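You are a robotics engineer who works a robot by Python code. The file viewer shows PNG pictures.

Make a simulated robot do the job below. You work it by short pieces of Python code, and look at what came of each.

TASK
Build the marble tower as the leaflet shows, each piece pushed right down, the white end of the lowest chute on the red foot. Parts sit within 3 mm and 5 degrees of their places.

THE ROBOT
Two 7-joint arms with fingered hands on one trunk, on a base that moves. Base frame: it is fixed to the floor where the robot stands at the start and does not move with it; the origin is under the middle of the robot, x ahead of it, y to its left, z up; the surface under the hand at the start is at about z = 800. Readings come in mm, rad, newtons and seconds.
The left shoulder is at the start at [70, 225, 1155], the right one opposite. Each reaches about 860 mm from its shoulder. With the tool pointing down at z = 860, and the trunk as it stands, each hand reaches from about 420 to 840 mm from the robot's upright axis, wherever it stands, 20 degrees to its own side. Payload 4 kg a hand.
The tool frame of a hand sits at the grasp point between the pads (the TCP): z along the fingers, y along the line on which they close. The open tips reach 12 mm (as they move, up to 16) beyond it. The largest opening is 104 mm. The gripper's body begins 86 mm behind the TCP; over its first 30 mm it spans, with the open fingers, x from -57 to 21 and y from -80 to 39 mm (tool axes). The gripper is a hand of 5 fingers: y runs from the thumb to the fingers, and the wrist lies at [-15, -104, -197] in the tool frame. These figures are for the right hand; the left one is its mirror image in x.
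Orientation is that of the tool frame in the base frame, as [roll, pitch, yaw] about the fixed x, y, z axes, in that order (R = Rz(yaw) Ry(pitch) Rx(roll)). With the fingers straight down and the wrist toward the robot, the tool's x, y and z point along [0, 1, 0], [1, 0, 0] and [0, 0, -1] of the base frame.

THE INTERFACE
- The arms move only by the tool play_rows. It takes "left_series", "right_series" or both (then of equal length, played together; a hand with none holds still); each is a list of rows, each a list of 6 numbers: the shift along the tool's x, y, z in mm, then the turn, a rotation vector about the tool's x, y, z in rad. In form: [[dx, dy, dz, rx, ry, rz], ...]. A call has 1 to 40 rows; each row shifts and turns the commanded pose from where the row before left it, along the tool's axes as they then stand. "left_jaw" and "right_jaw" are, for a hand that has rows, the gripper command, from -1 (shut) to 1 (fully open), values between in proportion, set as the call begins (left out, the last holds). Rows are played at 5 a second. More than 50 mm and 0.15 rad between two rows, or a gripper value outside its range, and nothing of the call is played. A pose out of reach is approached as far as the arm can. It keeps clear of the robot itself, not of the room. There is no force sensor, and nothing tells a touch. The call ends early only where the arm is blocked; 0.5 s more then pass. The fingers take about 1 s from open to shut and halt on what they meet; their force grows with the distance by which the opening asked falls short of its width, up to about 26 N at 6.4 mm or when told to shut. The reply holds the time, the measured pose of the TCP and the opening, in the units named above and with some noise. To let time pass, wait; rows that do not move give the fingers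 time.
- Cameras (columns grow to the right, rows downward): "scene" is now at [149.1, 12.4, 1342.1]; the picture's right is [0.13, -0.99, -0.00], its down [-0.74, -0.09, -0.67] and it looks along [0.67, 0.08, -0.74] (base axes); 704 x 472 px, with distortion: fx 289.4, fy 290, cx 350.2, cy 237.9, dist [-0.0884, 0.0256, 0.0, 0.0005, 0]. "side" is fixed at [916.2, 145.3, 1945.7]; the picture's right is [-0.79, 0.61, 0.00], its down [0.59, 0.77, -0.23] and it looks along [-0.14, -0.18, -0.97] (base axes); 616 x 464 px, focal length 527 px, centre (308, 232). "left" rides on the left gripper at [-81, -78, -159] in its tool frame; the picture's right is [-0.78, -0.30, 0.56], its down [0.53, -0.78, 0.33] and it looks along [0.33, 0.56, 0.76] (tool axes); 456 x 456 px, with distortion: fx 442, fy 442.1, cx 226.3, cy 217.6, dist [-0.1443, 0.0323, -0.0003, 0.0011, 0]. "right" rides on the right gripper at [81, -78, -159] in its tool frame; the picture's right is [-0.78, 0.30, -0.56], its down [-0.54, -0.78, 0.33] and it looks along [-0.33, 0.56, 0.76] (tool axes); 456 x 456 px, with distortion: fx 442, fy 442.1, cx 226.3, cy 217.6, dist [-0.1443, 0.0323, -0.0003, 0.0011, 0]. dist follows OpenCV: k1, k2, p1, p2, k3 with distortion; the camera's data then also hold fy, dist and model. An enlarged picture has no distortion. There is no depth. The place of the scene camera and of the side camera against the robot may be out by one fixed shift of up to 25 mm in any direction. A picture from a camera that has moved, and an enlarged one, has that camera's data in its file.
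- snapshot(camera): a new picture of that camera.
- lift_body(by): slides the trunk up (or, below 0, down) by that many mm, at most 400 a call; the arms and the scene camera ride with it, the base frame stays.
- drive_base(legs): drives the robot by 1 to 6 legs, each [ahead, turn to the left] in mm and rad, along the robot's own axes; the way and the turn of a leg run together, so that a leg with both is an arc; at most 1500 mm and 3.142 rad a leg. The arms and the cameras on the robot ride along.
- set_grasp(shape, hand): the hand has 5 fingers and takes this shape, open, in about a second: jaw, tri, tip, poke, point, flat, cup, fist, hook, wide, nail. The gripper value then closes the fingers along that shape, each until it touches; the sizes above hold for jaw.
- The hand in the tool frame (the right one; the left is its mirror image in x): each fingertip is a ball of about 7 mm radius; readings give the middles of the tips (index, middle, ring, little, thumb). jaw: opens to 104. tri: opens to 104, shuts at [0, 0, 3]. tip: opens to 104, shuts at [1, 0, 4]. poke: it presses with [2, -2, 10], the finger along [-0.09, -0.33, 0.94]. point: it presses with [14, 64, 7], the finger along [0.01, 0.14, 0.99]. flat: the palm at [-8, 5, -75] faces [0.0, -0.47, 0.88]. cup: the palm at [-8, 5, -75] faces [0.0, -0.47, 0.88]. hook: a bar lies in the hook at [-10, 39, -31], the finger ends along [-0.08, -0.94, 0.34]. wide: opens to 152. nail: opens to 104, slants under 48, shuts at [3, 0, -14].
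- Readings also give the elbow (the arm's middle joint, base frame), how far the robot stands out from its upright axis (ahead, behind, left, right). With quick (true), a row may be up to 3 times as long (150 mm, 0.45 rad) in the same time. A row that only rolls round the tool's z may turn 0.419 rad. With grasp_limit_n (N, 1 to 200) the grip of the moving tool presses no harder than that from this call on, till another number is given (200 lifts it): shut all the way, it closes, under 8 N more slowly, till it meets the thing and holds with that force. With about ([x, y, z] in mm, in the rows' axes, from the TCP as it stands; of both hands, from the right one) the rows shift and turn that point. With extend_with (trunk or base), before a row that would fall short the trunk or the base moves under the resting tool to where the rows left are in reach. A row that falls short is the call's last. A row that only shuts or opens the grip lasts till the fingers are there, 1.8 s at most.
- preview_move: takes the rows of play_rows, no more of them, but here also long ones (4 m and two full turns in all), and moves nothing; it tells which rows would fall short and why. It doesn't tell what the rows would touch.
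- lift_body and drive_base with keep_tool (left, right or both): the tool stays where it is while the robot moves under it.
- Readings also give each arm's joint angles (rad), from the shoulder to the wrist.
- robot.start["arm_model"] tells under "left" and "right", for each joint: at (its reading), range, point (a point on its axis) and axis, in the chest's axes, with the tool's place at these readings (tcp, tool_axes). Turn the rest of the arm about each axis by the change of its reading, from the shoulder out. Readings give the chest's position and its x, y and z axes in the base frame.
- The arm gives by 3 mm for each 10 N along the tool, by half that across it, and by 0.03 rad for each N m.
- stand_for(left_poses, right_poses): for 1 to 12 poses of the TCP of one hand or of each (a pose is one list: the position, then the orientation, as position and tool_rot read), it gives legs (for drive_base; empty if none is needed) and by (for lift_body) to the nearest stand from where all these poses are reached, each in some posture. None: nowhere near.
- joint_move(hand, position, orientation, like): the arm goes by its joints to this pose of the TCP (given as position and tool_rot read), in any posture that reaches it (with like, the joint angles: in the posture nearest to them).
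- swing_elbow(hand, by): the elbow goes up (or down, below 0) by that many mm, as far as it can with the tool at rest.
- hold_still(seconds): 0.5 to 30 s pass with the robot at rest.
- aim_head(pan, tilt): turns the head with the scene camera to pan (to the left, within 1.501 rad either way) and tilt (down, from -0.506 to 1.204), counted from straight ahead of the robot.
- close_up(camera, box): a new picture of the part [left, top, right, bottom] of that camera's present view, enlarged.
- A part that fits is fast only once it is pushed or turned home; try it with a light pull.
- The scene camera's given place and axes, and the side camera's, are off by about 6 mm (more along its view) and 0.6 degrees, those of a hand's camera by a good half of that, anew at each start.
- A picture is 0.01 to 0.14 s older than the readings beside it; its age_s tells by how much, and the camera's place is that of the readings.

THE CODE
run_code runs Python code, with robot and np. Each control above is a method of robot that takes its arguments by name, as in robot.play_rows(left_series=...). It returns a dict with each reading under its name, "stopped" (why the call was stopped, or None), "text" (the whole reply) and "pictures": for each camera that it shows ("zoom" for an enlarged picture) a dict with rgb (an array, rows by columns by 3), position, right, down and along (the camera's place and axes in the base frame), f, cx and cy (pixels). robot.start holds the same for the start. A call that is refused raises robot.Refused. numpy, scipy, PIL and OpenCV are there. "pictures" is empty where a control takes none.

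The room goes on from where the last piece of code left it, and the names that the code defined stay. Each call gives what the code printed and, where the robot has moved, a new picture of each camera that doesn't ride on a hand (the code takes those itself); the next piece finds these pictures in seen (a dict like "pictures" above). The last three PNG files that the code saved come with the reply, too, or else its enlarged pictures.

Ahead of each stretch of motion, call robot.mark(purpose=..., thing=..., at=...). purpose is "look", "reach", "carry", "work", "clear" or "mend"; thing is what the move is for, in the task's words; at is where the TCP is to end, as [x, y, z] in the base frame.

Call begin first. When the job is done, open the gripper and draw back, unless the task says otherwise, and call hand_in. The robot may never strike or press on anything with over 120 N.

Request:
begin()

```text
The code runs in /workdir/runs/start0.
time_s: 0.0
left_position: [480.3, 144.0, 1068.1]
left_tool_rot: [-3.141, 0.0, 1.57]
left_width: 103.6
left_shape: jaw
left_fingertips: [[-5.9, 58.2, 3.6], [11.2, 59.5, 4.1], [27.9, 59.1, 0.6], [42.5, 56.7, -19.9], [0.6, -58.9, 1.8]]
left_joint angles: [1.257, 0.632, -0.796, 2.183, 0.974, -2.011, 1.112]
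left_elbow: [335.1, 410.3, 1084.7]
right_position: [534.8, -293.8, 1038.5]
right_tool_rot: [3.141, 0.001, 1.571]
right_width: 103.5
right_shape: jaw
right_fingertips: [[5.7, 57.9, 3.5], [-11.1, 58.8, 3.6], [-27.4, 59.0, 0.4], [-43.3, 56.8, -18.8], [0.1, -59.2, 2.5]]
right_joint angles: [1.129, 1.049, -0.747, 2.004, -2.068, 1.592, -2.407]
right_elbow: [237.4, -504.5, 1094.7]
trunk travel left (down, up): [-650.0, 290.0]
robot x, y, heading: [1.8, -0.0, -0.003]
stands out: [611.0, 270.0, 486.0, 584.0]
chest position: [1.3, 0.1, 1154.7]
chest axes: [[1.0, 0.0, -0.0002], [0.0, 1.0, 0.0001], [0.0002, -0.0001, 1.0]]
head pan, tilt: [0.126, 0.834]
at 0 s; pictures: scene, side
```

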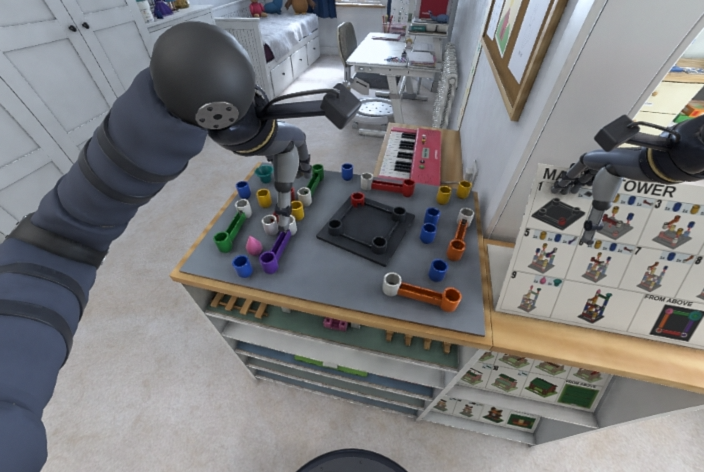

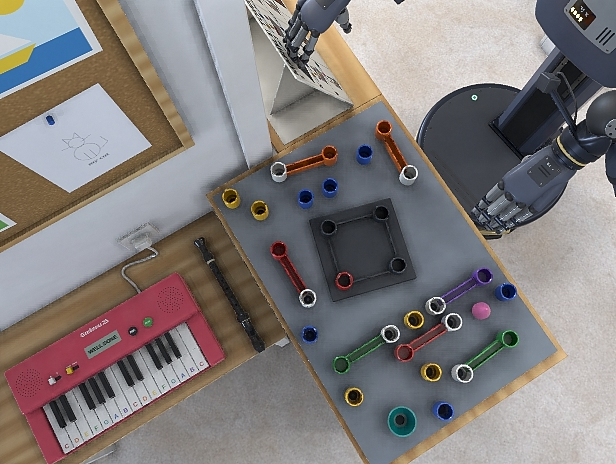

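```python
from PIL import Image
def save(p,name,scale=1):
    im=Image.fromarray(p['rgb'])
    if scale!=1: im=im.resize((im.width*scale,im.height*scale),Image.LANCZOS)
    im.save(name)
r=robot.close_up(camera='scene',box=[490,150,704,350])
print(r['text'])
save(r['pictures']['zoom'],'a.png')
r=robot.snapshot(camera='right');save(r['pictures']['right'],'b.png',2)
r=robot.snapshot(camera='left');save(r['pictures']['left'],'c.png',2)
print(robot.start.keys())
print(robot.start['arm_model'])
```

```text
2.20 times; it has an f, cx and cy of its own
dict_keys(['stopped', 'text', 'time_s', 'left_position', 'left_tool_rot', 'left_width', 'left_shape', 'left_fingertips', 'left_joint angles', 'left_elbow', 'right_position', 'right_tool_rot', 'right_width', 'right_shape', 'right_fingertips', 'right_joint angles', 'right_elbow', 'trunk travel left (down, up)', 'robot x, y, heading', 'stands out', 'chest position', 'chest axes', 'head pan, tilt', 'pictures', 'arm_model'])
{'left': {'at': [1.25664, 0.63251, -0.7957, 2.18323, 0.97389, -2.0101, 1.11143], 'range': [[-1.15192, 2.96706], [-0.40143, 2.56563], [-2.56563, 2.56563], [0.03491, 2.51327], [-2.86234, 2.86234], [-2.00713, 2.00713], [-3.00197, 3.00197]], 'point': [[69.8, 155.1, 0.1], [69.8, 225.1, 0.1], [145.7, 283.6, -24.6], [335.3, 408.6, -71.4], [361.3, 331.2, -11.7], [375.0, 160.2, 110.8], [408.1, 160.2, 66.9]], 'axis': [[0.0, -1.0, 0.0001], [0.3088, 0.0001, 0.9511], [-0.7671, -0.5912, 0.2491], [0.1729, -0.5645, -0.8071], [-0.0645, 0.8112, -0.5811], [-0.7157, -0.4434, -0.5395], [-0.6019, -0.0001, 0.7985]], 'slides': [False, False, False, False, False, False, False], 'tcp': [479.4, 145.2, -86.4], 'tool_axes': [[-0.0001, 1.0, 0.0], [1.0, 0.0001, 0.0002], [0.0002, 0.0, -1.0]]}, 'right': {'at': [1.12836, 1.04824, -0.74648, 2.00399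, -2.06804, 1.59209, -2.40594], 'range': [[-1.15192, 2.96706], [-0.40143, 2.56563], [-2.56563, 2.56563], [0.03491, 2.51327], [-2.86234, 2.86234], [-2.00713, 2.00713], [-3.00197, 3.00197]], 'point': [[69.8, -154.9, 0.1], [69.8, -224.9, 0.1], [114.5, -310.7, -21.1], [235.6, -504.1, -62.2], [308.3, -450.4, -16.6], [430.2, -308.9, 81.0], [463.3, -308.8, 37.1]], 'axis': [[0.0, -1.0, 0.0001], [-0.428, -0.0001, -0.9038], [0.4511, -0.8665, -0.2136], [-0.2842, -0.3663, 0.886], [0.5785, 0.6714, 0.4632], [-0.5364, 0.7409, -0.4041], [0.602, 0.0004, -0.7985]], 'slides': [False, False, False, False, False, False, False], 'tcp': [534.7, -293.8, -116.2], 'tool_axes': [[-0.0008, 1.0, -0.0001], [1.0, 0.0008, 0.0002], [0.0002, -0.0001, -1.0]]}}
at 0 s; pictures: a.png, b.png, c.png
```

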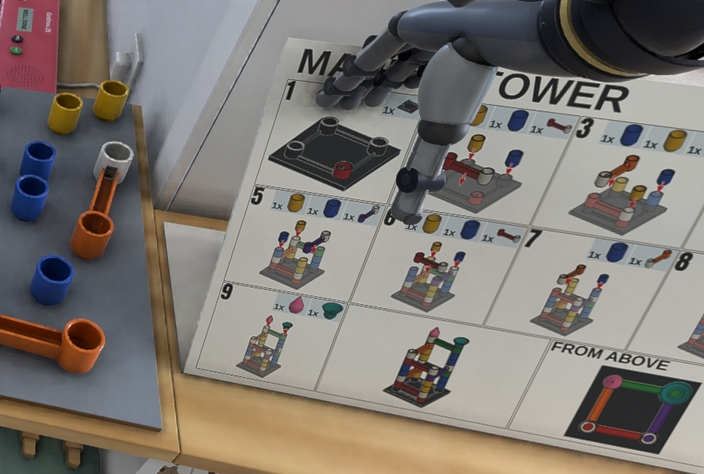

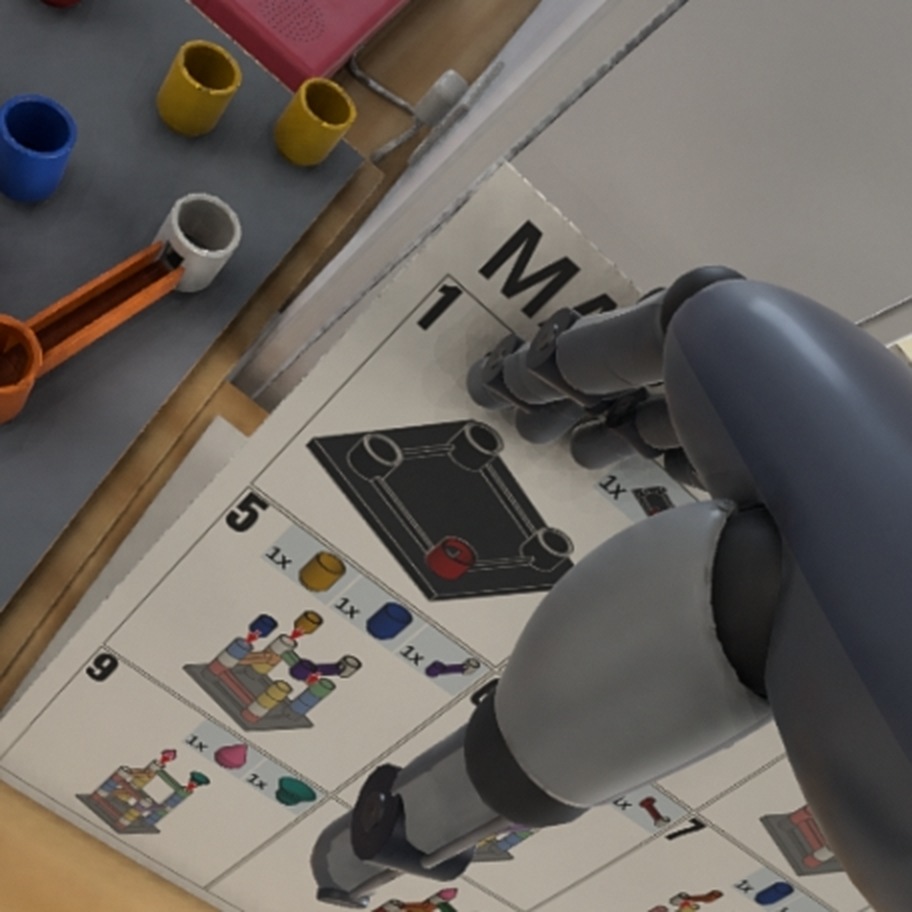

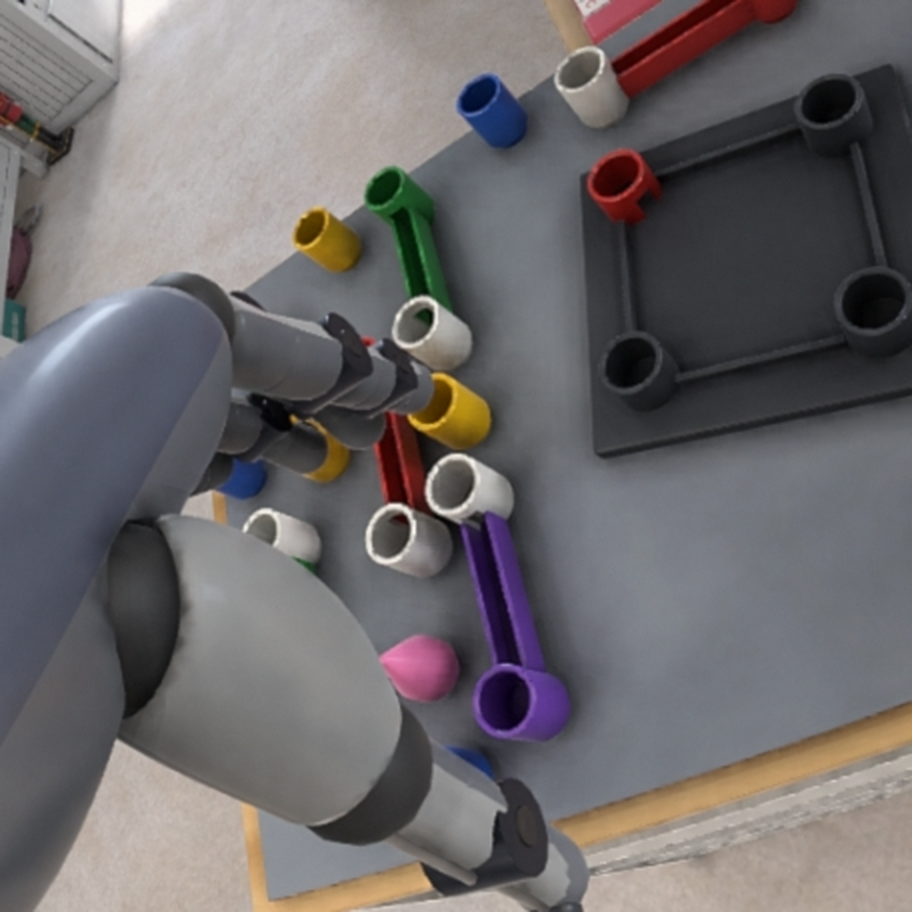

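```python
r=robot.close_up(camera='side',box=[200,100,440,300]);save(r['pictures']['zoom'],'a.png',2); zA=r['pictures']['zoom']
print({k:v for k,v in zA.items() if k!='rgb'}, zA['rgb'].shape)
r=robot.close_up(camera='side',box=[300,260,560,460]);save(r['pictures']['zoom'],'b.png',2); zB=r['pictures']['zoom']
print({k:v for k,v in zB.items() if k!='rgb'})
r=robot.close_up(camera='scene',box=[190,140,490,340]);save(r['pictures']['zoom'],'c.png',2); zC=r['pictures']['zoom']
print({k:v for k,v in zC.items() if k!='rgb'})
print({k:v for k,v in robot.start['pictures']['scene'].items() if k!='rgb'})
```

```text
{'position': array([ 916.2,  145.3, 1945.7]), 'right': array([-0.7946,  0.6071,  0.    ]), 'down': array([ 0.591 ,  0.7736, -0.2287]), 'along': array([-0.1388, -0.1817, -0.9735]), 'f': 1223.5, 'cx': 280.2, 'cy': 306.2, 'age_s': 0.092} (464, 616, 3)
{'position': array([ 916.2,  145.3, 1945.7]), 'right': array([-0.7946,  0.6071,  0.    ]), 'down': array([ 0.591 ,  0.7736, -0.2287]), 'along': array([-0.1388, -0.1817, -0.9735]), 'f': 1223.5, 'cx': 25.0, 'cy': -65.0, 'age_s': 0.092}
{'position': array([ 149.1,   12.4, 1342.1]), 'right': array([ 1.254e-01, -9.921e-01, -1.000e-04]), 'down': array([-0.7352, -0.0929, -0.6714]), 'along': array([ 0.6661,  0.0843, -0.7411]), 'f': 656.7, 'cx': 377.2, 'cy': 231.7, 'age_s': 0.082}
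{'position': array([ 149.1,   12.4, 1342.1]), 'right': array([ 1.254e-01, -9.921e-01, -1.000e-04]), 'down': array([-0.7352, -0.0929, -0.6714]), 'along': array([ 0.6661,  0.0843, -0.7411]), 'f': 289.4, 'cx': 350.2, 'cy': 237.9, 'fy': 290.0, 'dist': array([-0.0884,  0.0256,  0.    ,  0.0005,  0.    ]), 'model': 'radial', 'age_s': 0.082}
at 0 s; pictures: a.png, b.png, c.png
```

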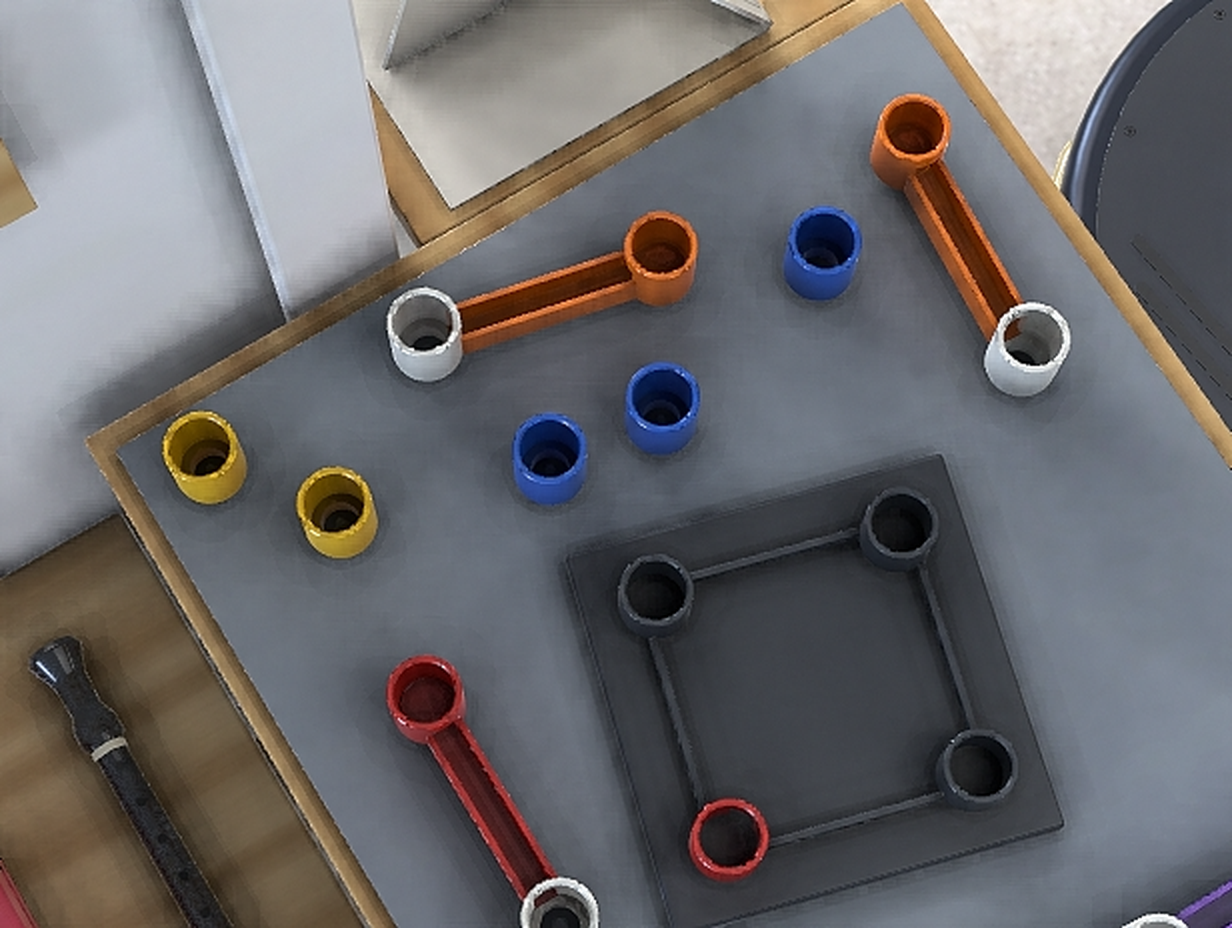

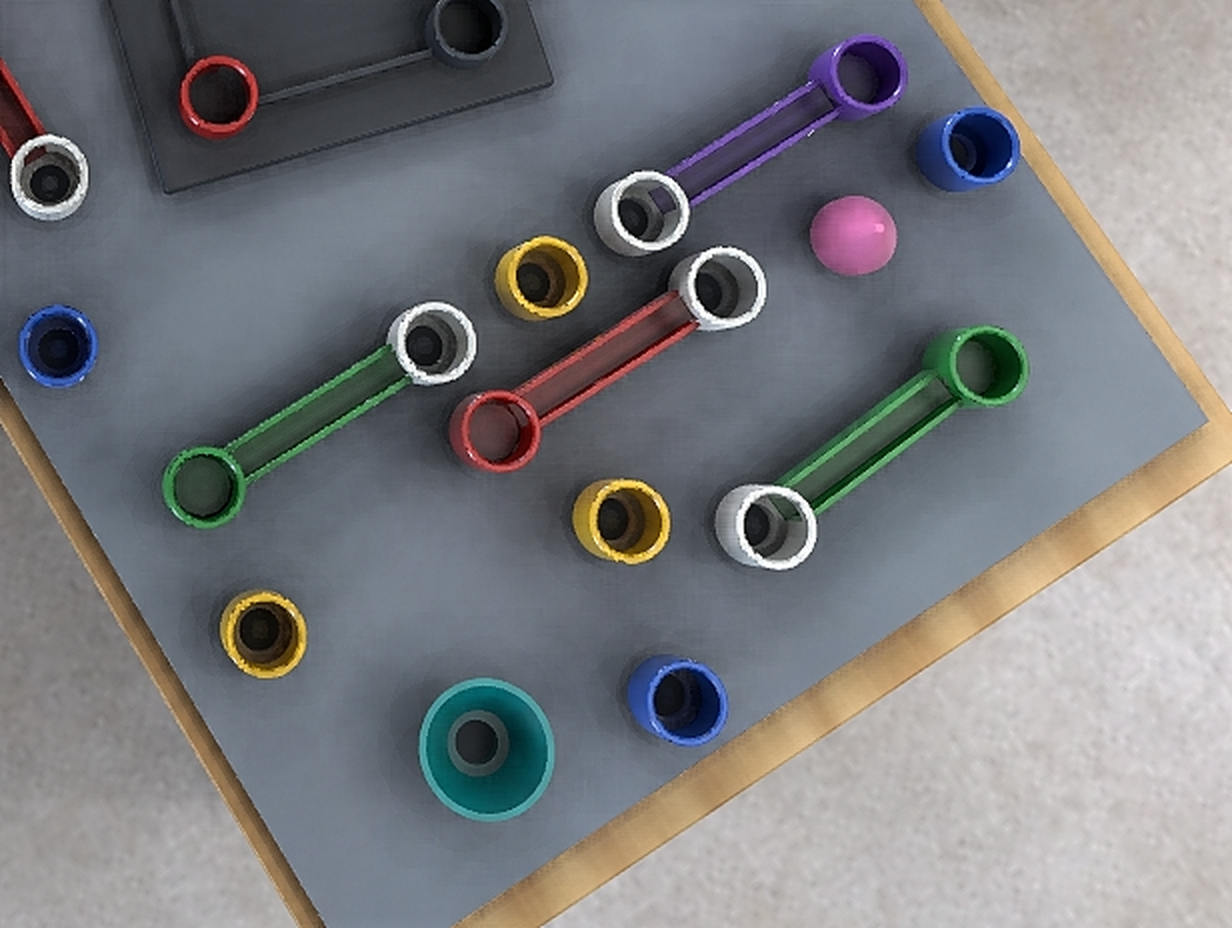

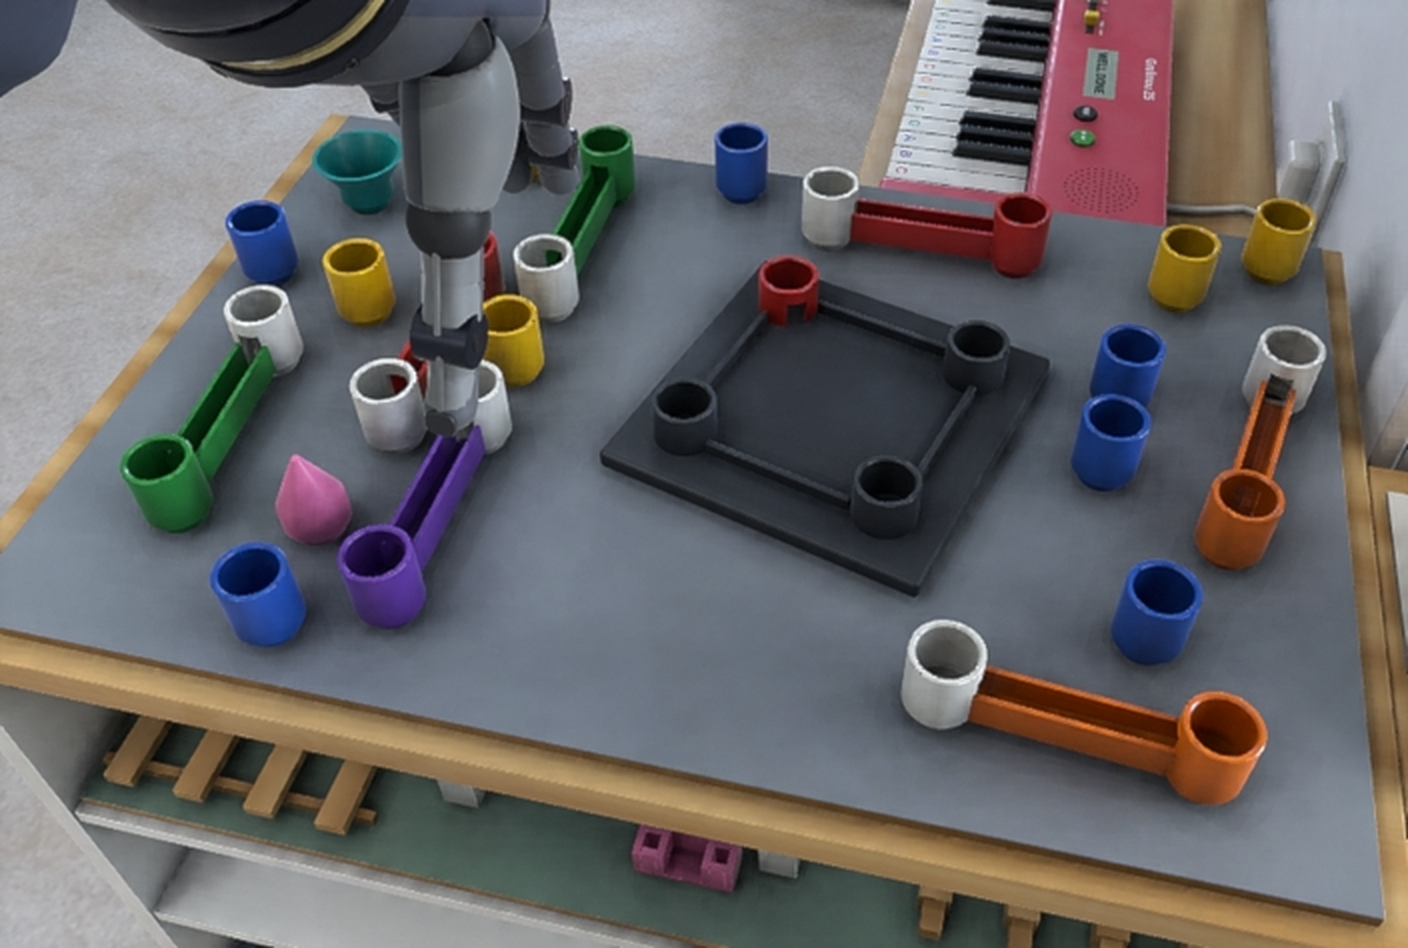

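```python
robot.mark(purpose='look',thing='leaflet',at=[534.8,-293.8,1038.5])
r=robot.aim_head(pan=-0.65,tilt=0.65)
print(r['text'])
```

```text
time_s: 1.5
left_position: [480.3, 144.0, 1068.1]
left_tool_rot: [-3.141, 0.0, 1.57]
left_width: 103.6
left_shape: jaw
left_fingertips: [[-5.9, 58.2, 3.6], [11.2, 59.5, 4.1], [27.9, 59.1, 0.6], [42.5, 56.7, -19.9], [0.6, -58.9, 1.8]]
left_joint angles: [1.257, 0.632, -0.796, 2.183, 0.974, -2.011, 1.112]
left_elbow: [335.1, 410.3, 1084.7]
right_position: [534.7, -293.8, 1038.5]
right_tool_rot: [3.141, 0.001, 1.571]
right_width: 103.5
right_shape: jaw
right_fingertips: [[5.7, 57.9, 3.5], [-11.1, 58.8, 3.6], [-27.4, 59.0, 0.4], [-43.3, 56.8, -18.8], [0.1, -59.2, 2.5]]
right_joint angles: [1.129, 1.049, -0.747, 2.004, -2.068, 1.592, -2.407]
right_elbow: [237.4, -504.5, 1094.7]
trunk travel left (down, up): [-650.0, 290.0]
robot x, y, heading: [1.8, -0.0, -0.003]
stands out: [611.0, 270.0, 486.0, 584.0]
chest position: [1.3, 0.1, 1154.7]
chest axes: [[1.0, 0.0, -0.0002], [0.0, 1.0, 0.0001], [0.0002, -0.0001, 1.0]]
head pan, tilt: [-0.648, 0.649]
at 2 s; pictures: scene, side
```

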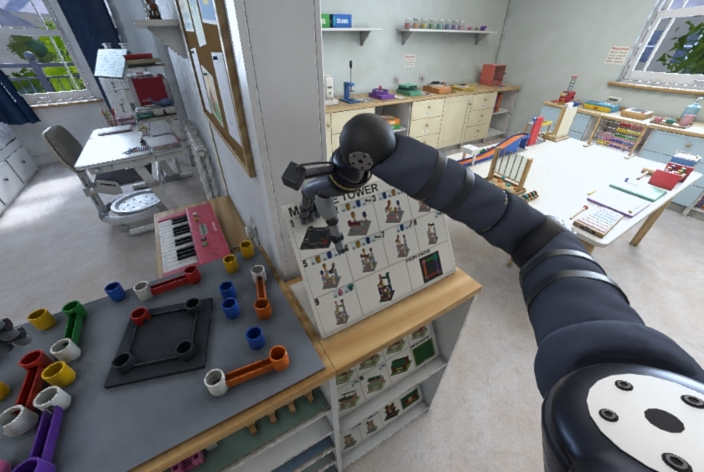

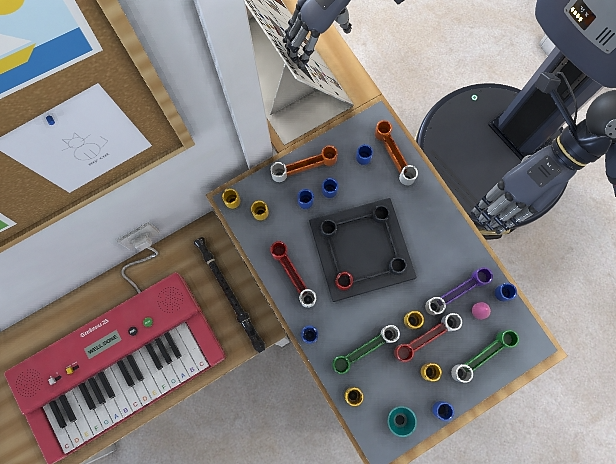

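```python
def zoom(cam,box,name=None,scale=2):
    r=robot.close_up(camera=cam,box=[int(b) for b in box]); p=r['pictures']['zoom']
    if name: save(p,name,scale)
    return p
zoom('scene',[330,180,447,258],'a.png')
zoom('scene',[295,235,412,313],'b.png')
zoom('scene',[360,220,477,298],'c.png')
```

```text
at 2 s; pictures: a.png, b.png, c.png
```

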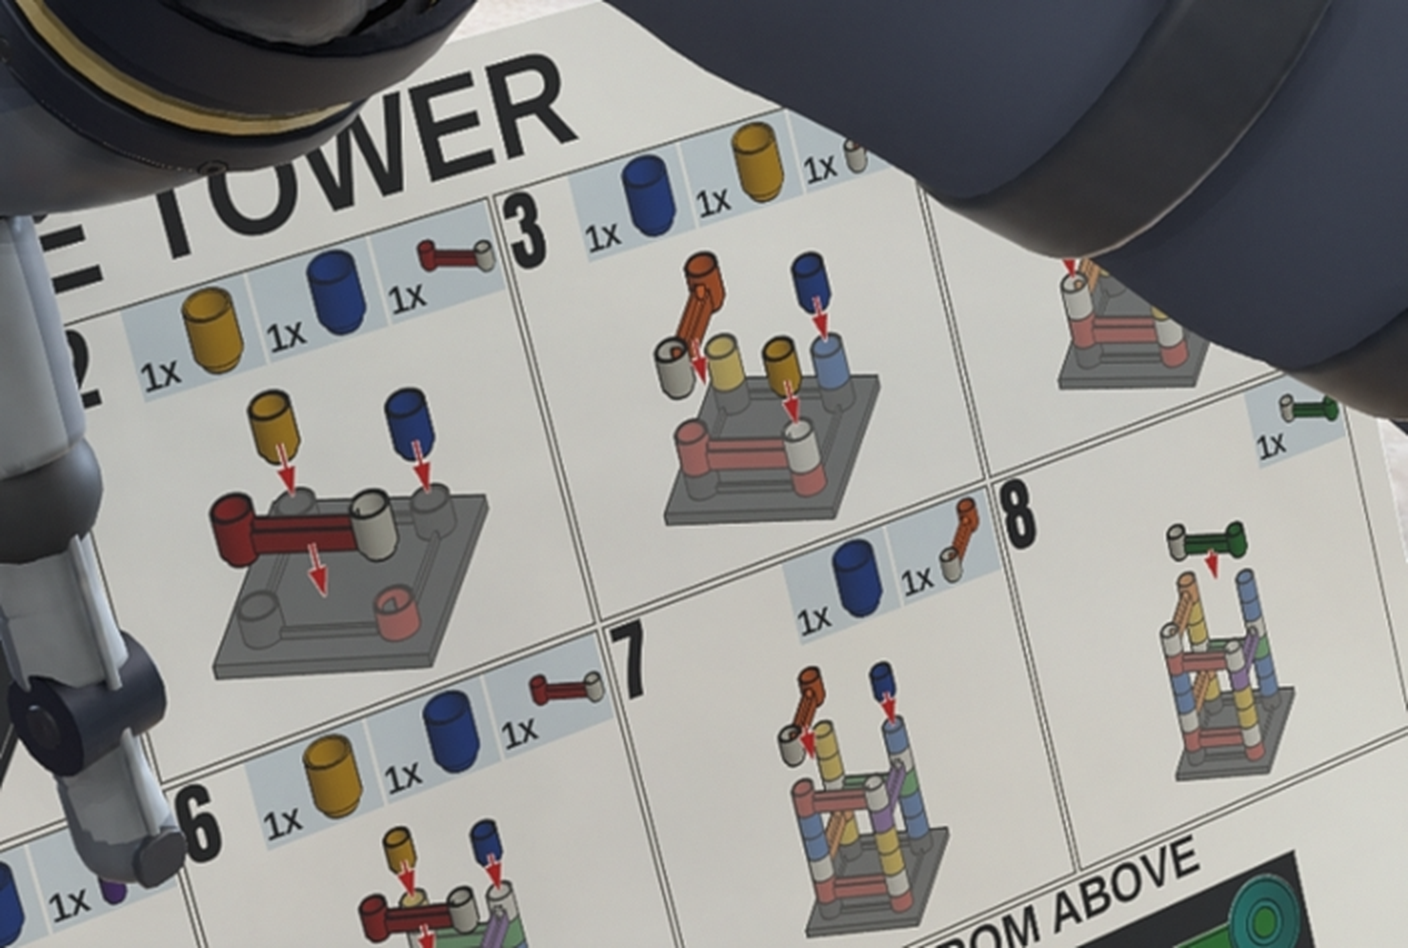

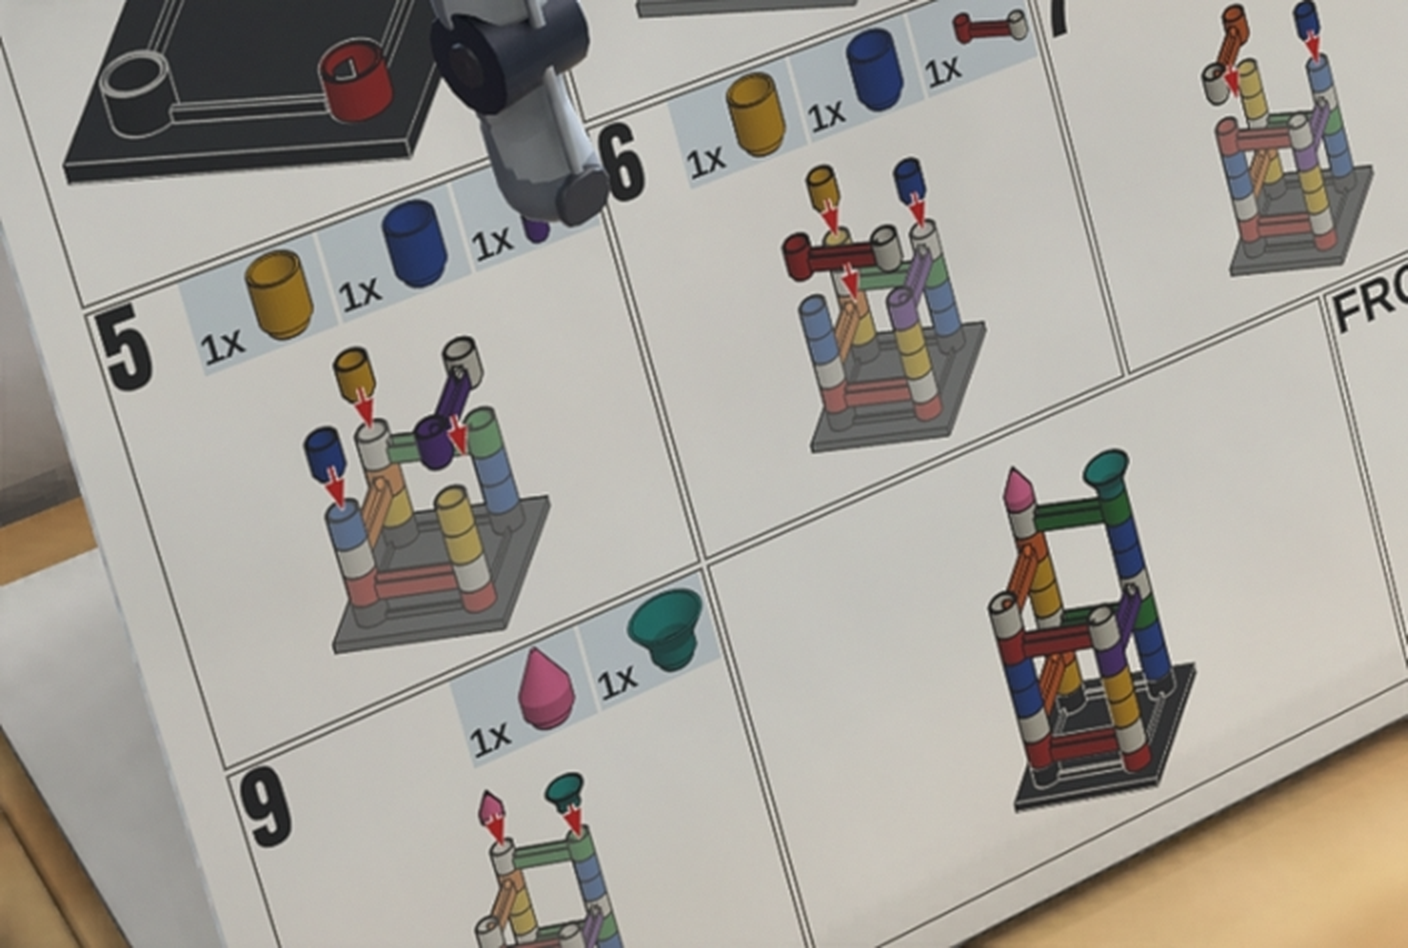

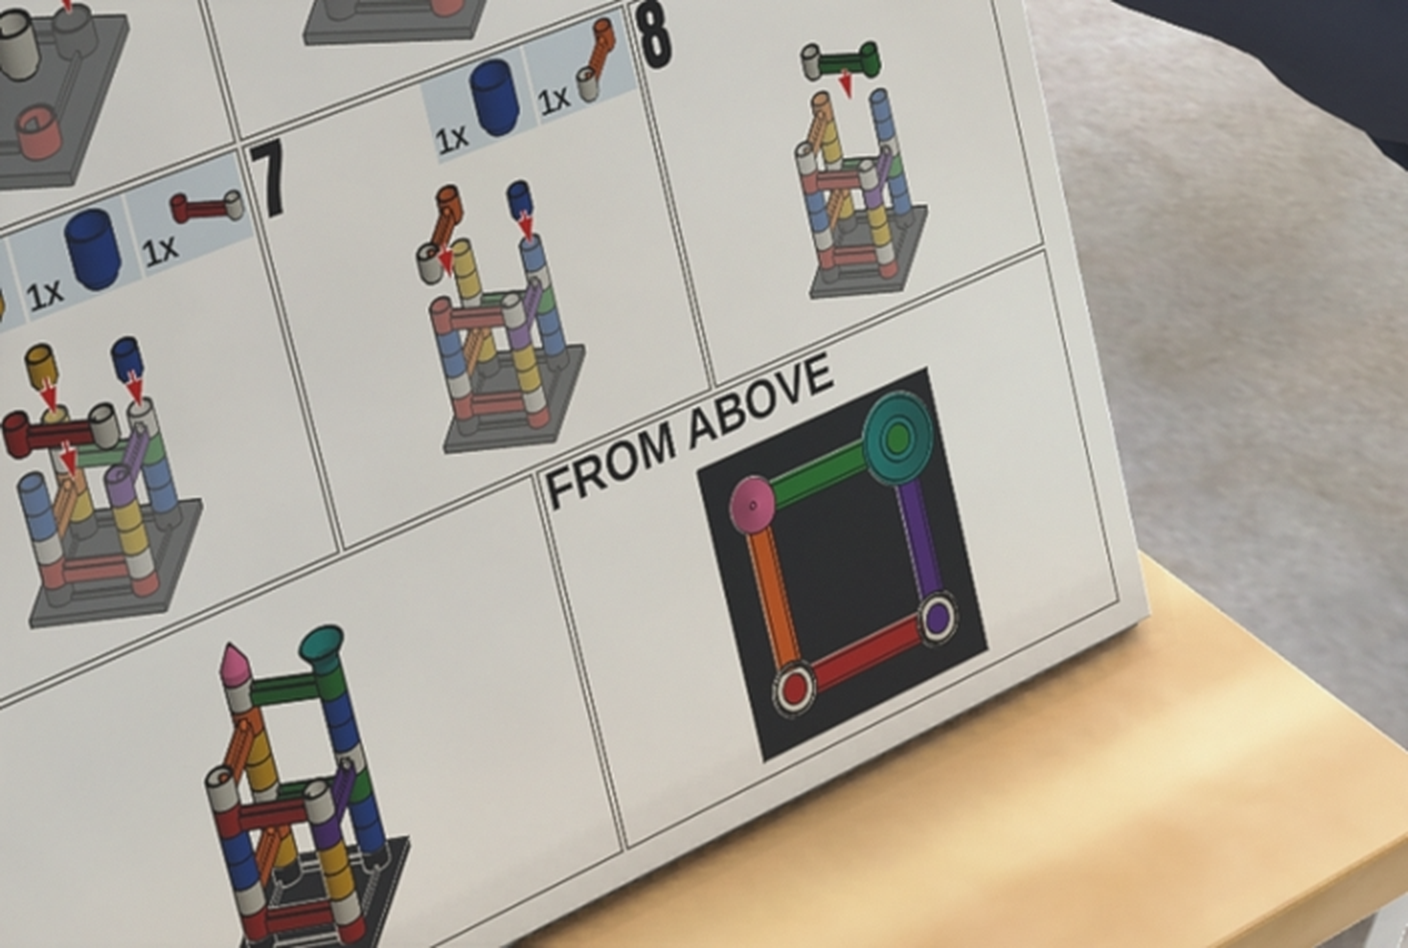

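```python
zoom('scene',[190,320,307,398],'a.png')
zoom('right',[0,0,200,200],'b.png')
zoom('left',[170,220,330,380],'c.png')
```

```text
at 2 s; pictures: a.png, b.png, c.png
```

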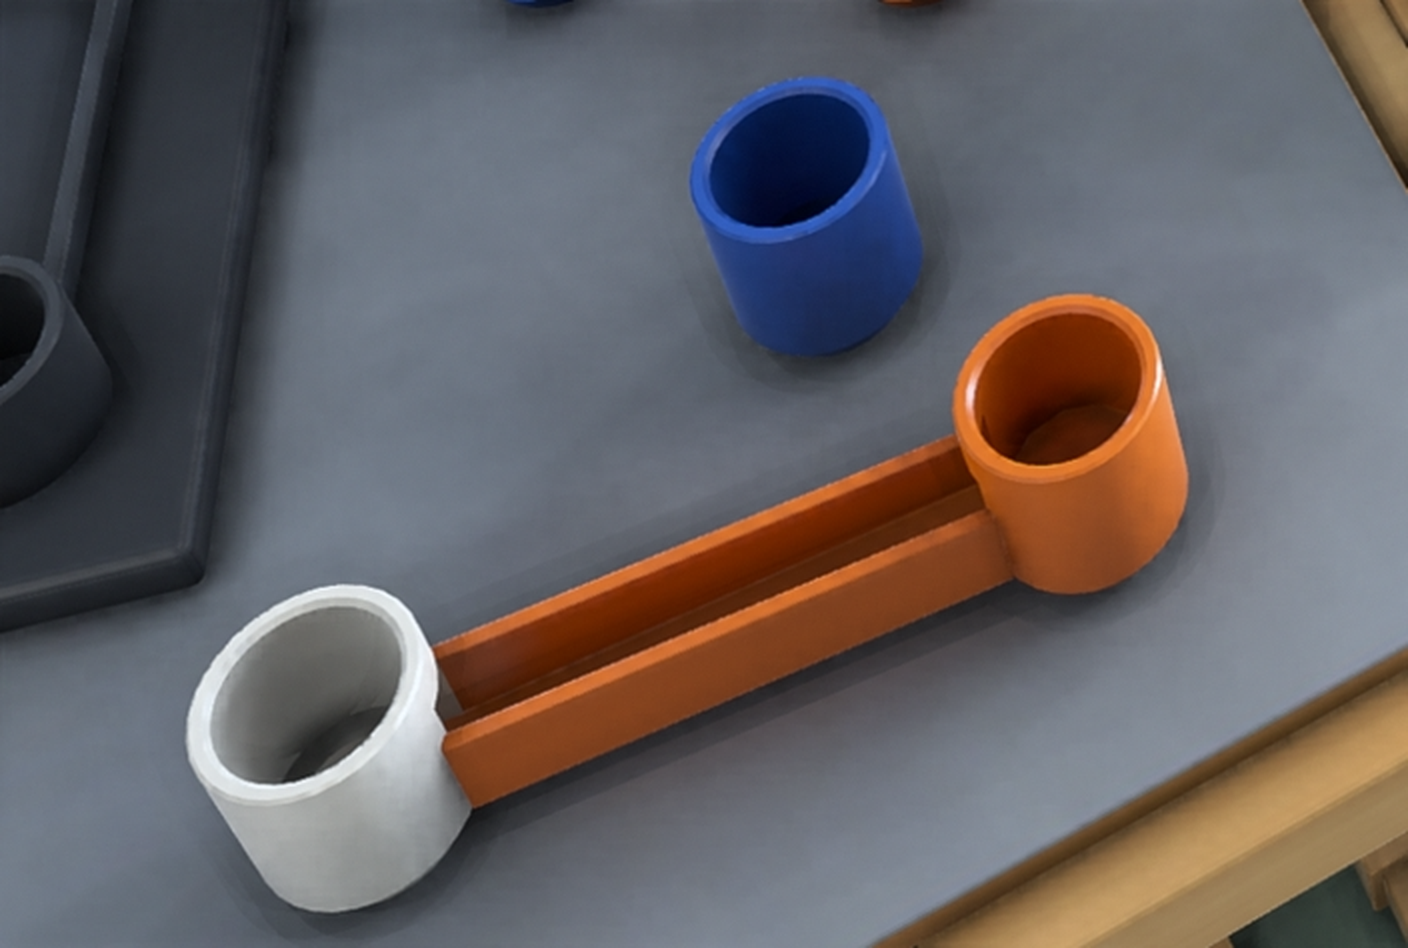

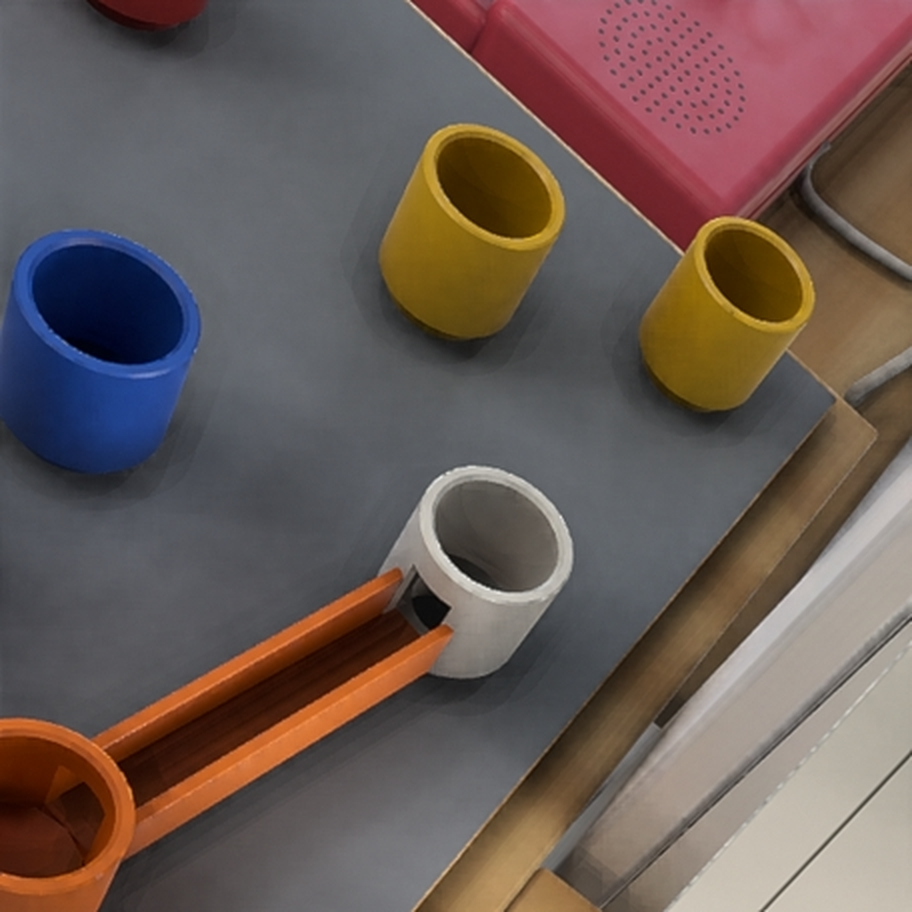

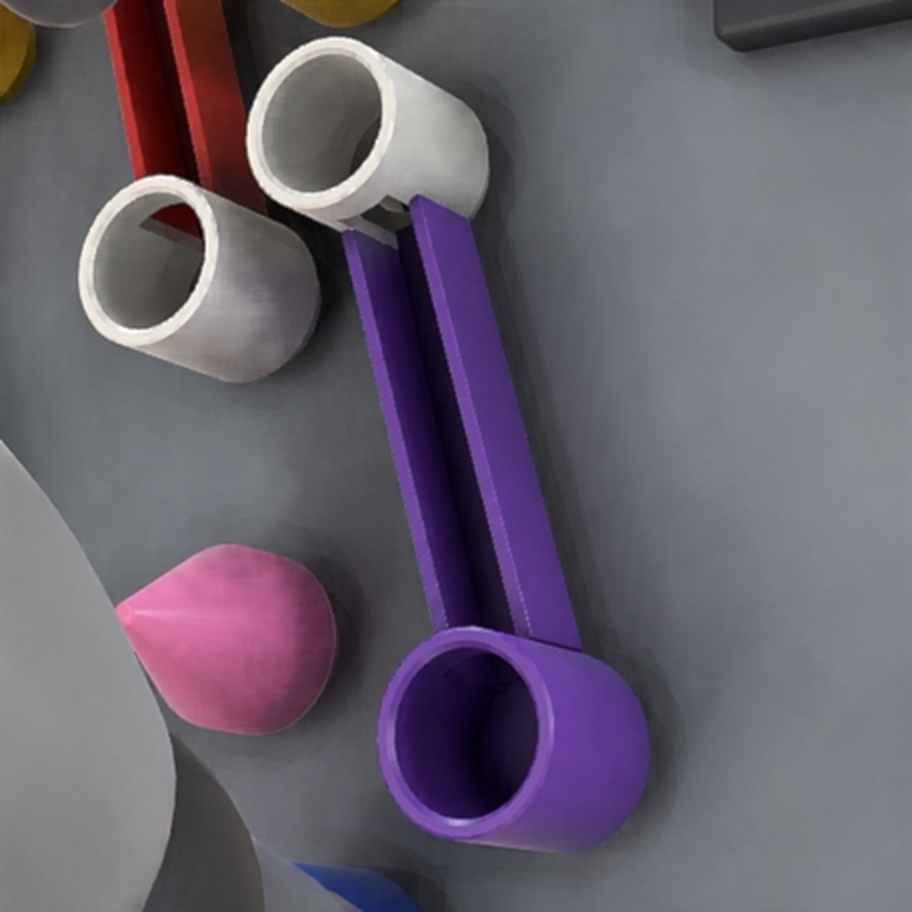

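```python
import cv2
from scipy.spatial.transform import Rotation as Rot
from scipy.optimize import least_squares
from scipy.ndimage import map_coordinates, gaussian_filter
np.set_printoptions(precision=2,suppress=True,linewidth=160)
def camR(p):
    M=np.array([p['right'],p['down'],p['along']],float).T
    U,S,Vt=np.linalg.svd(M); return U@Vt
def backproj(p,u,v,z):
    d=camR(p)@np.array([(u-p['cx'])/p['f'],(v-p['cy'])/p['f'],1]); o=np.array(p['position'])
    return o+d*(z-o[2])/d[2]
A={'Y1':(201,443),'Y2':(334,499),'O1w':(424,320),'O1c':(661,244),'B1':(550,446),'B2':(663,395),'B3':(824,239),'O2c':(915,127),'O2w':(1033,337),'R1c':(425,691),'fB':(655,589),'fC':(901,522),'fD':(980,765),'fA':(729,837)}
B={'R1w':(50,175),'B4':(58,345),'G1c':(204,487),'G1w':(436,342),'Y3':(548,277),'Pw':(651,210),'Pc':(868,73),'R2w':(726,287),'R2c':(500,431),'B5':(981,146),'pink':(880,228),'G2c':(988,365),'G2w':(777,529),'Y4':(630,521),'Y5':(266,635),'B6':(687,704),'fun':(487,750)}
P0={}
for D,z_ in((A,zA),(B,zB)):
    for k,(u,v) in D.items():
        P0[k]=backproj(z_,u/2-.25,v/2-.25,830 if k[0]=='f' and k!='fun' else 845)
for k in P0: print(k,P0[k])
for c in ['O1','O2','R1','R2','G1','G2','P']:
    d=P0[c+'c']-P0[c+'w']; print(c,np.linalg.norm(d),np.degrees(np.arctan2(d[1],d[0])))
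for a,b in ['AB','BC','CD','DA']:
    d=P0['f'+b]-P0['f'+a]; print(a,b,np.linalg.norm(d),np.degrees(np.arctan2(d[1],d[0])))
r=robot.snapshot(camera='left');pl=r['pictures']['left'];print({k:v for k,v in pl.items() if k!='rgb'}); print(r.keys())
r=robot.close_up(camera='left',box=[100,100,176,176]);print(r.keys(),r['text'],{k:v for k,v in r['pictures']['zoom'].items() if k!='rgb'})
```

```text
Y1 [ 843.81 -227.93  845.  ]
Y2 [ 810.29 -167.94  845.  ]
O1w [ 724.12 -213.33  845.  ]
O1c [ 610.94 -175.29  845.  ]
B1 [ 714.43 -127.24  845.  ]
B2 [ 656.82 -114.84  845.  ]
B3 [ 547.29 -129.87  845.  ]
O2c [ 476.   -148.19  845.  ]
O2w [499.52 -31.01 845.  ]
R1c [831.1  -68.76 845.  ]
fB [715.  -45.3 830. ]
fC [602.63  -0.46 830.  ]
fD [647.15 111.81 830.  ]
fA [759.93  67.7  830.  ]
R1w [844.67  51.29 845.  ]
B4 [887.38 113.02 845.  ]
G1c [873.75 200.02 845.  ]
G1w [753.8  213.43 845.  ]
Y3 [696.17 221.72 845.  ]
Pw [640.45 226.98 845.  ]
Pc [522.04 239.71 845.  ]
R2w [636.15 273.09 845.  ]
R2c [755.89 260.1  845.  ]
B5 [503.73 295.37 845.  ]
pink [564.38 295.17 845.  ]
G2c [566.65 368.96 845.  ]
G2w [686.82 365.11 845.  ]
Y4 [735.4  323.77 845.  ]
Y5 [890.75 264.79 845.  ]
B6 [765.23 396.24 845.  ]
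fun [845.14 358.64 845.  ]
O1 119.40571308799076 161.4193032829867
O2 119.5190423646849 -101.34830211450121
R1 120.8122643618046 -96.44645126754858
R2 120.43483007224926 -6.193064861049821
G1 120.68825122647432 -6.377346423319461
G2 120.22568473494557 178.1666086842242
P 119.09368576060136 173.86431173738012
A B 121.60444926012123 -111.68318391540052
B C 120.98885160914143 158.24790298875948
C D 120.77182354189752 68.36585851812977
D A 121.0940885928835 -21.358056802424144
{'position': array([ 400.1,   63.5, 1228.3]), 'right': array([-0.3 , -0.77, -0.56]), 'down': array([-0.78,  0.54, -0.33]), 'along': array([ 0.56,  0.34, -0.76]), 'f': 442.0, 'cx': 226.3, 'cy': 217.6, 'fy': 442.1, 'dist': array([-0.14,  0.03, -0.  ,  0.  ,  0.  ]), 'model': 'radial', 'age_s': 0.08}
dict_keys(['stopped', 'text', 'taken', 'pictures'])
dict_keys(['stopped', 'text', '5.78 times; it has an f, cx and cy of its own', 'pictures']) 5.78 times; it has an f, cx and cy of its own {'position': array([ 400.1,   63.5, 1228.3]), 'right': array([-0.3 , -0.77, -0.56]), 'down': array([-0.78,  0.54, -0.33]), 'along': array([ 0.56,  0.34, -0.76]), 'f': 2556.2, 'cx': 747.8, 'cy': 696.2, 'age_s': 0.08}
at 2 s; pictures: 017_zoom.png
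```

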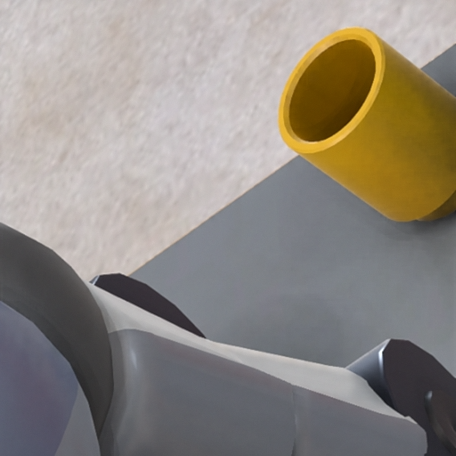

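```python
lib=r'''
import numpy as np, cv2
from scipy.spatial.transform import Rotation as Rot
from scipy.optimize import least_squares
from scipy.ndimage import map_coordinates, gaussian_filter
from PIL import Image
def camR(p):
    M=np.array([p['right'],p['down'],p['along']],float).T
    U,S,Vt=np.linalg.svd(M); return U@Vt
def campose(p,c):
    # c: 6 corrections in the camera's own axes (mm, rad)
    R=camR(p); o=np.array(p['position'],float)
    return R@Rot.from_rotvec(c[3:6]).as_matrix(), o+R@c[:3]
def proj(p,c,X):
    R,o=campose(p,c); Y=(np.atleast_2d(X)-o)@R
    x=Y[:,0]/Y[:,2]; y=Y[:,1]/Y[:,2]
    if 'dist' in p:
        k1,k2,p1,p2,k3=p['dist']; r2=x*x+y*y; g=1+k1*r2+k2*r2*r2+k3*r2**3
        x,y=x*g+2*p1*x*y+p2*(r2+2*x*x), y*g+p1*(r2+2*y*y)+2*p2*x*y
    return np.c_[p['f']*x+p['cx'],p.get('fy',p['f'])*y+p['cy']],Y[:,2]
def ray(p,c,u,v):
    R,o=campose(p,c)
    if 'dist' in p:
        K=np.array([[p['f'],0,p['cx']],[0,p['fy'],p['cy']],[0,0,1.]])
        x,y=cv2.undistortPoints(np.array([[[u,v]]],float),K,np.array(p['dist'],float))[0,0]
    else: x,y=(u-p['cx'])/p['f'],(v-p['cy'])/p['f']
    return o,R@np.array([x,y,1.])
def onz(p,c,u,v,z):
    o,d=ray(p,c,u,v); return o+d*(z-o[2])/d[2]
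'''
open('lib.py','w').write(lib); exec(lib)
pl=robot.snapshot(camera='left')['pictures']['left']; pr=robot.snapshot(camera='right')['pictures']['right']
C_={'B6':(256,218),'Y4':(356,257),'G2w':(257,305),'G2c':(159,460),'B5':(252,569),'Pc':(377,550),'R2w':(384,383),'Y3':(511,315),'G1w':(545,252),'G1c':(607,140),'B4':(741,138),'R1w':(830,183),'R1c':(1023,212),'fA':(789,274),'fB':(978,341),'fC':(888,481),'fD':(685,401),'Y2':(1191,243),'Y1':(1285,216),'B1':(1132,345),'B2':(1116,416),'O1w':(1292,347),'O1c':(1248,493),'B3':(1165,586),'O2w':(947,648),'O2c':(1227,723),'fun':(357,155),'pink':(297,456)}
L_={'B4':(480,96),'R1w':(579,71),'G1c':(386,189),'Y5':(313,230),'G1w':(418,324),'Y3':(433,400),'Pw':(452,486),'R2w':(390,536),'Pc':(502,702),'fA':(616,177),'fB':(829,101),'fC':(875,301),'fD':(633,362),'pink':(381,658)}
R_={'Y2':(209,67),'Y1':(329,104),'B1':(38,126),'O1w':(206,224)}
keys=list(P0); cams=['side','scene','left','right']
obs=[('side',zA,A),('side',zB,B),('scene',zC,C_),('left',pl,L_),('right',pr,R_)]
def zi(k): return 2 if k=='pink' else 3 if k=='fun' else 1 if k[0]=='f' else 0
def unpack(x):
    cc={c:x[6*i:6*i+6] for i,c in enumerate(cams)}; Z=x[24:28]
    P={k:np.r_[x[28+2*i:30+2*i],Z[zi(k)]] for i,k in enumerate(keys)}
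    return cc,P
def res(x):
    cc,P=unpack(x); out=[]
    for c,p,D in obs:
        uv,_=proj(p,cc[c],np.array([P[k] for k in D])); out.append(((uv-(np.array(list(D.values()))/2-.25))/0.6).ravel())
    for c in cams:
        s=15 if c in('side','scene') else 3
        out.append(cc[c][:3]/s); out.append(cc[c][3:]/(0.008 if s==15 else 0.005))
    return np.concatenate(out)
x0=np.r_[np.zeros(24),845,830,850,845,np.concatenate([P0[k][:2] for k in keys])]
s=least_squares(res,x0,x_scale='jac'); CC,P=unpack(s.x)
print(np.sqrt(np.mean(s.fun**2)))
for c in cams: print(c,CC[c][:3],CC[c][3:]*1000, 'base shift',camR({'side':zA,'scene':zC,'left':pl,'right':pr}[c])@CC[c][:3])
for k in P: print(k,P[k])
for a,b in ['AB','BC','CD','DA']:
    d=P['f'+b]-P['f'+a]; print(a,b,np.linalg.norm(d),np.degrees(np.arctan2(d[1],d[0])))
```

```text
0.5337314769798033
side [  0.9   12.59 -10.08] [5.01 2.57 3.7 ] base shift [ 8.12 12.12  6.94]
scene [-11.89  -7.63   6.96] [8.99 4.41 5.13] base shift [ 8.75 13.09 -0.03]
left [ 2.47 -0.49  1.24] [ 0.17 -0.93 -5.84] base shift [ 0.34 -1.76 -2.16]
right [ 0.16 -0.24 -2.25] [ 1.26 -0.45  1.14] base shift [-1.01  0.75  1.88]
Y1 [ 845.85 -218.17  855.26]
Y2 [ 812.4  -157.85  855.26]
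O1w [ 726.02 -203.3   855.26]
O1c [ 613.16 -165.08  855.26]
B1 [ 716.98 -117.14  855.26]
B2 [ 659.55 -104.33  855.26]
B3 [ 549.73 -119.29  855.26]
O2c [ 478.17 -138.24  855.26]
O2w [502.68 -19.84 855.26]
R1c [833.37 -59.18 855.26]
fB [719.15 -33.69 847.28]
fC [607.45  11.1  847.28]
fD [652.45 121.97 847.28]
fA [764.4   77.98 847.28]
R1w [847.89  60.68 855.26]
B4 [890.7  122.08 855.26]
G1c [877.44 208.92 855.26]
G1w [757.73 222.67 855.26]
Y3 [700.77 230.37 855.26]
Pw [644.8  236.97 855.26]
Pc [526.51 250.51 855.26]
R2w [640.02 283.11 855.26]
R2c [760.13 269.32 855.26]
B5 [508.72 305.56 855.26]
pink [572.68 303.75 866.02]
G2c [571.38 378.78 855.26]
G2w [691.81 374.26 855.26]
Y4 [740.19 332.68 855.26]
Y5 [894.62 273.32 855.26]
B6 [770.09 405.   855.26]
fun [849.16 368.3  850.36]
A B 120.47966061855126 -112.05796293457809
B C 120.34643807119585 158.15437447122983
C D 119.65626489091271 67.90863919702328
D A 120.28256233431127 -21.45327339736751
at 2 s; pictures: none, as the robot has not moved
```

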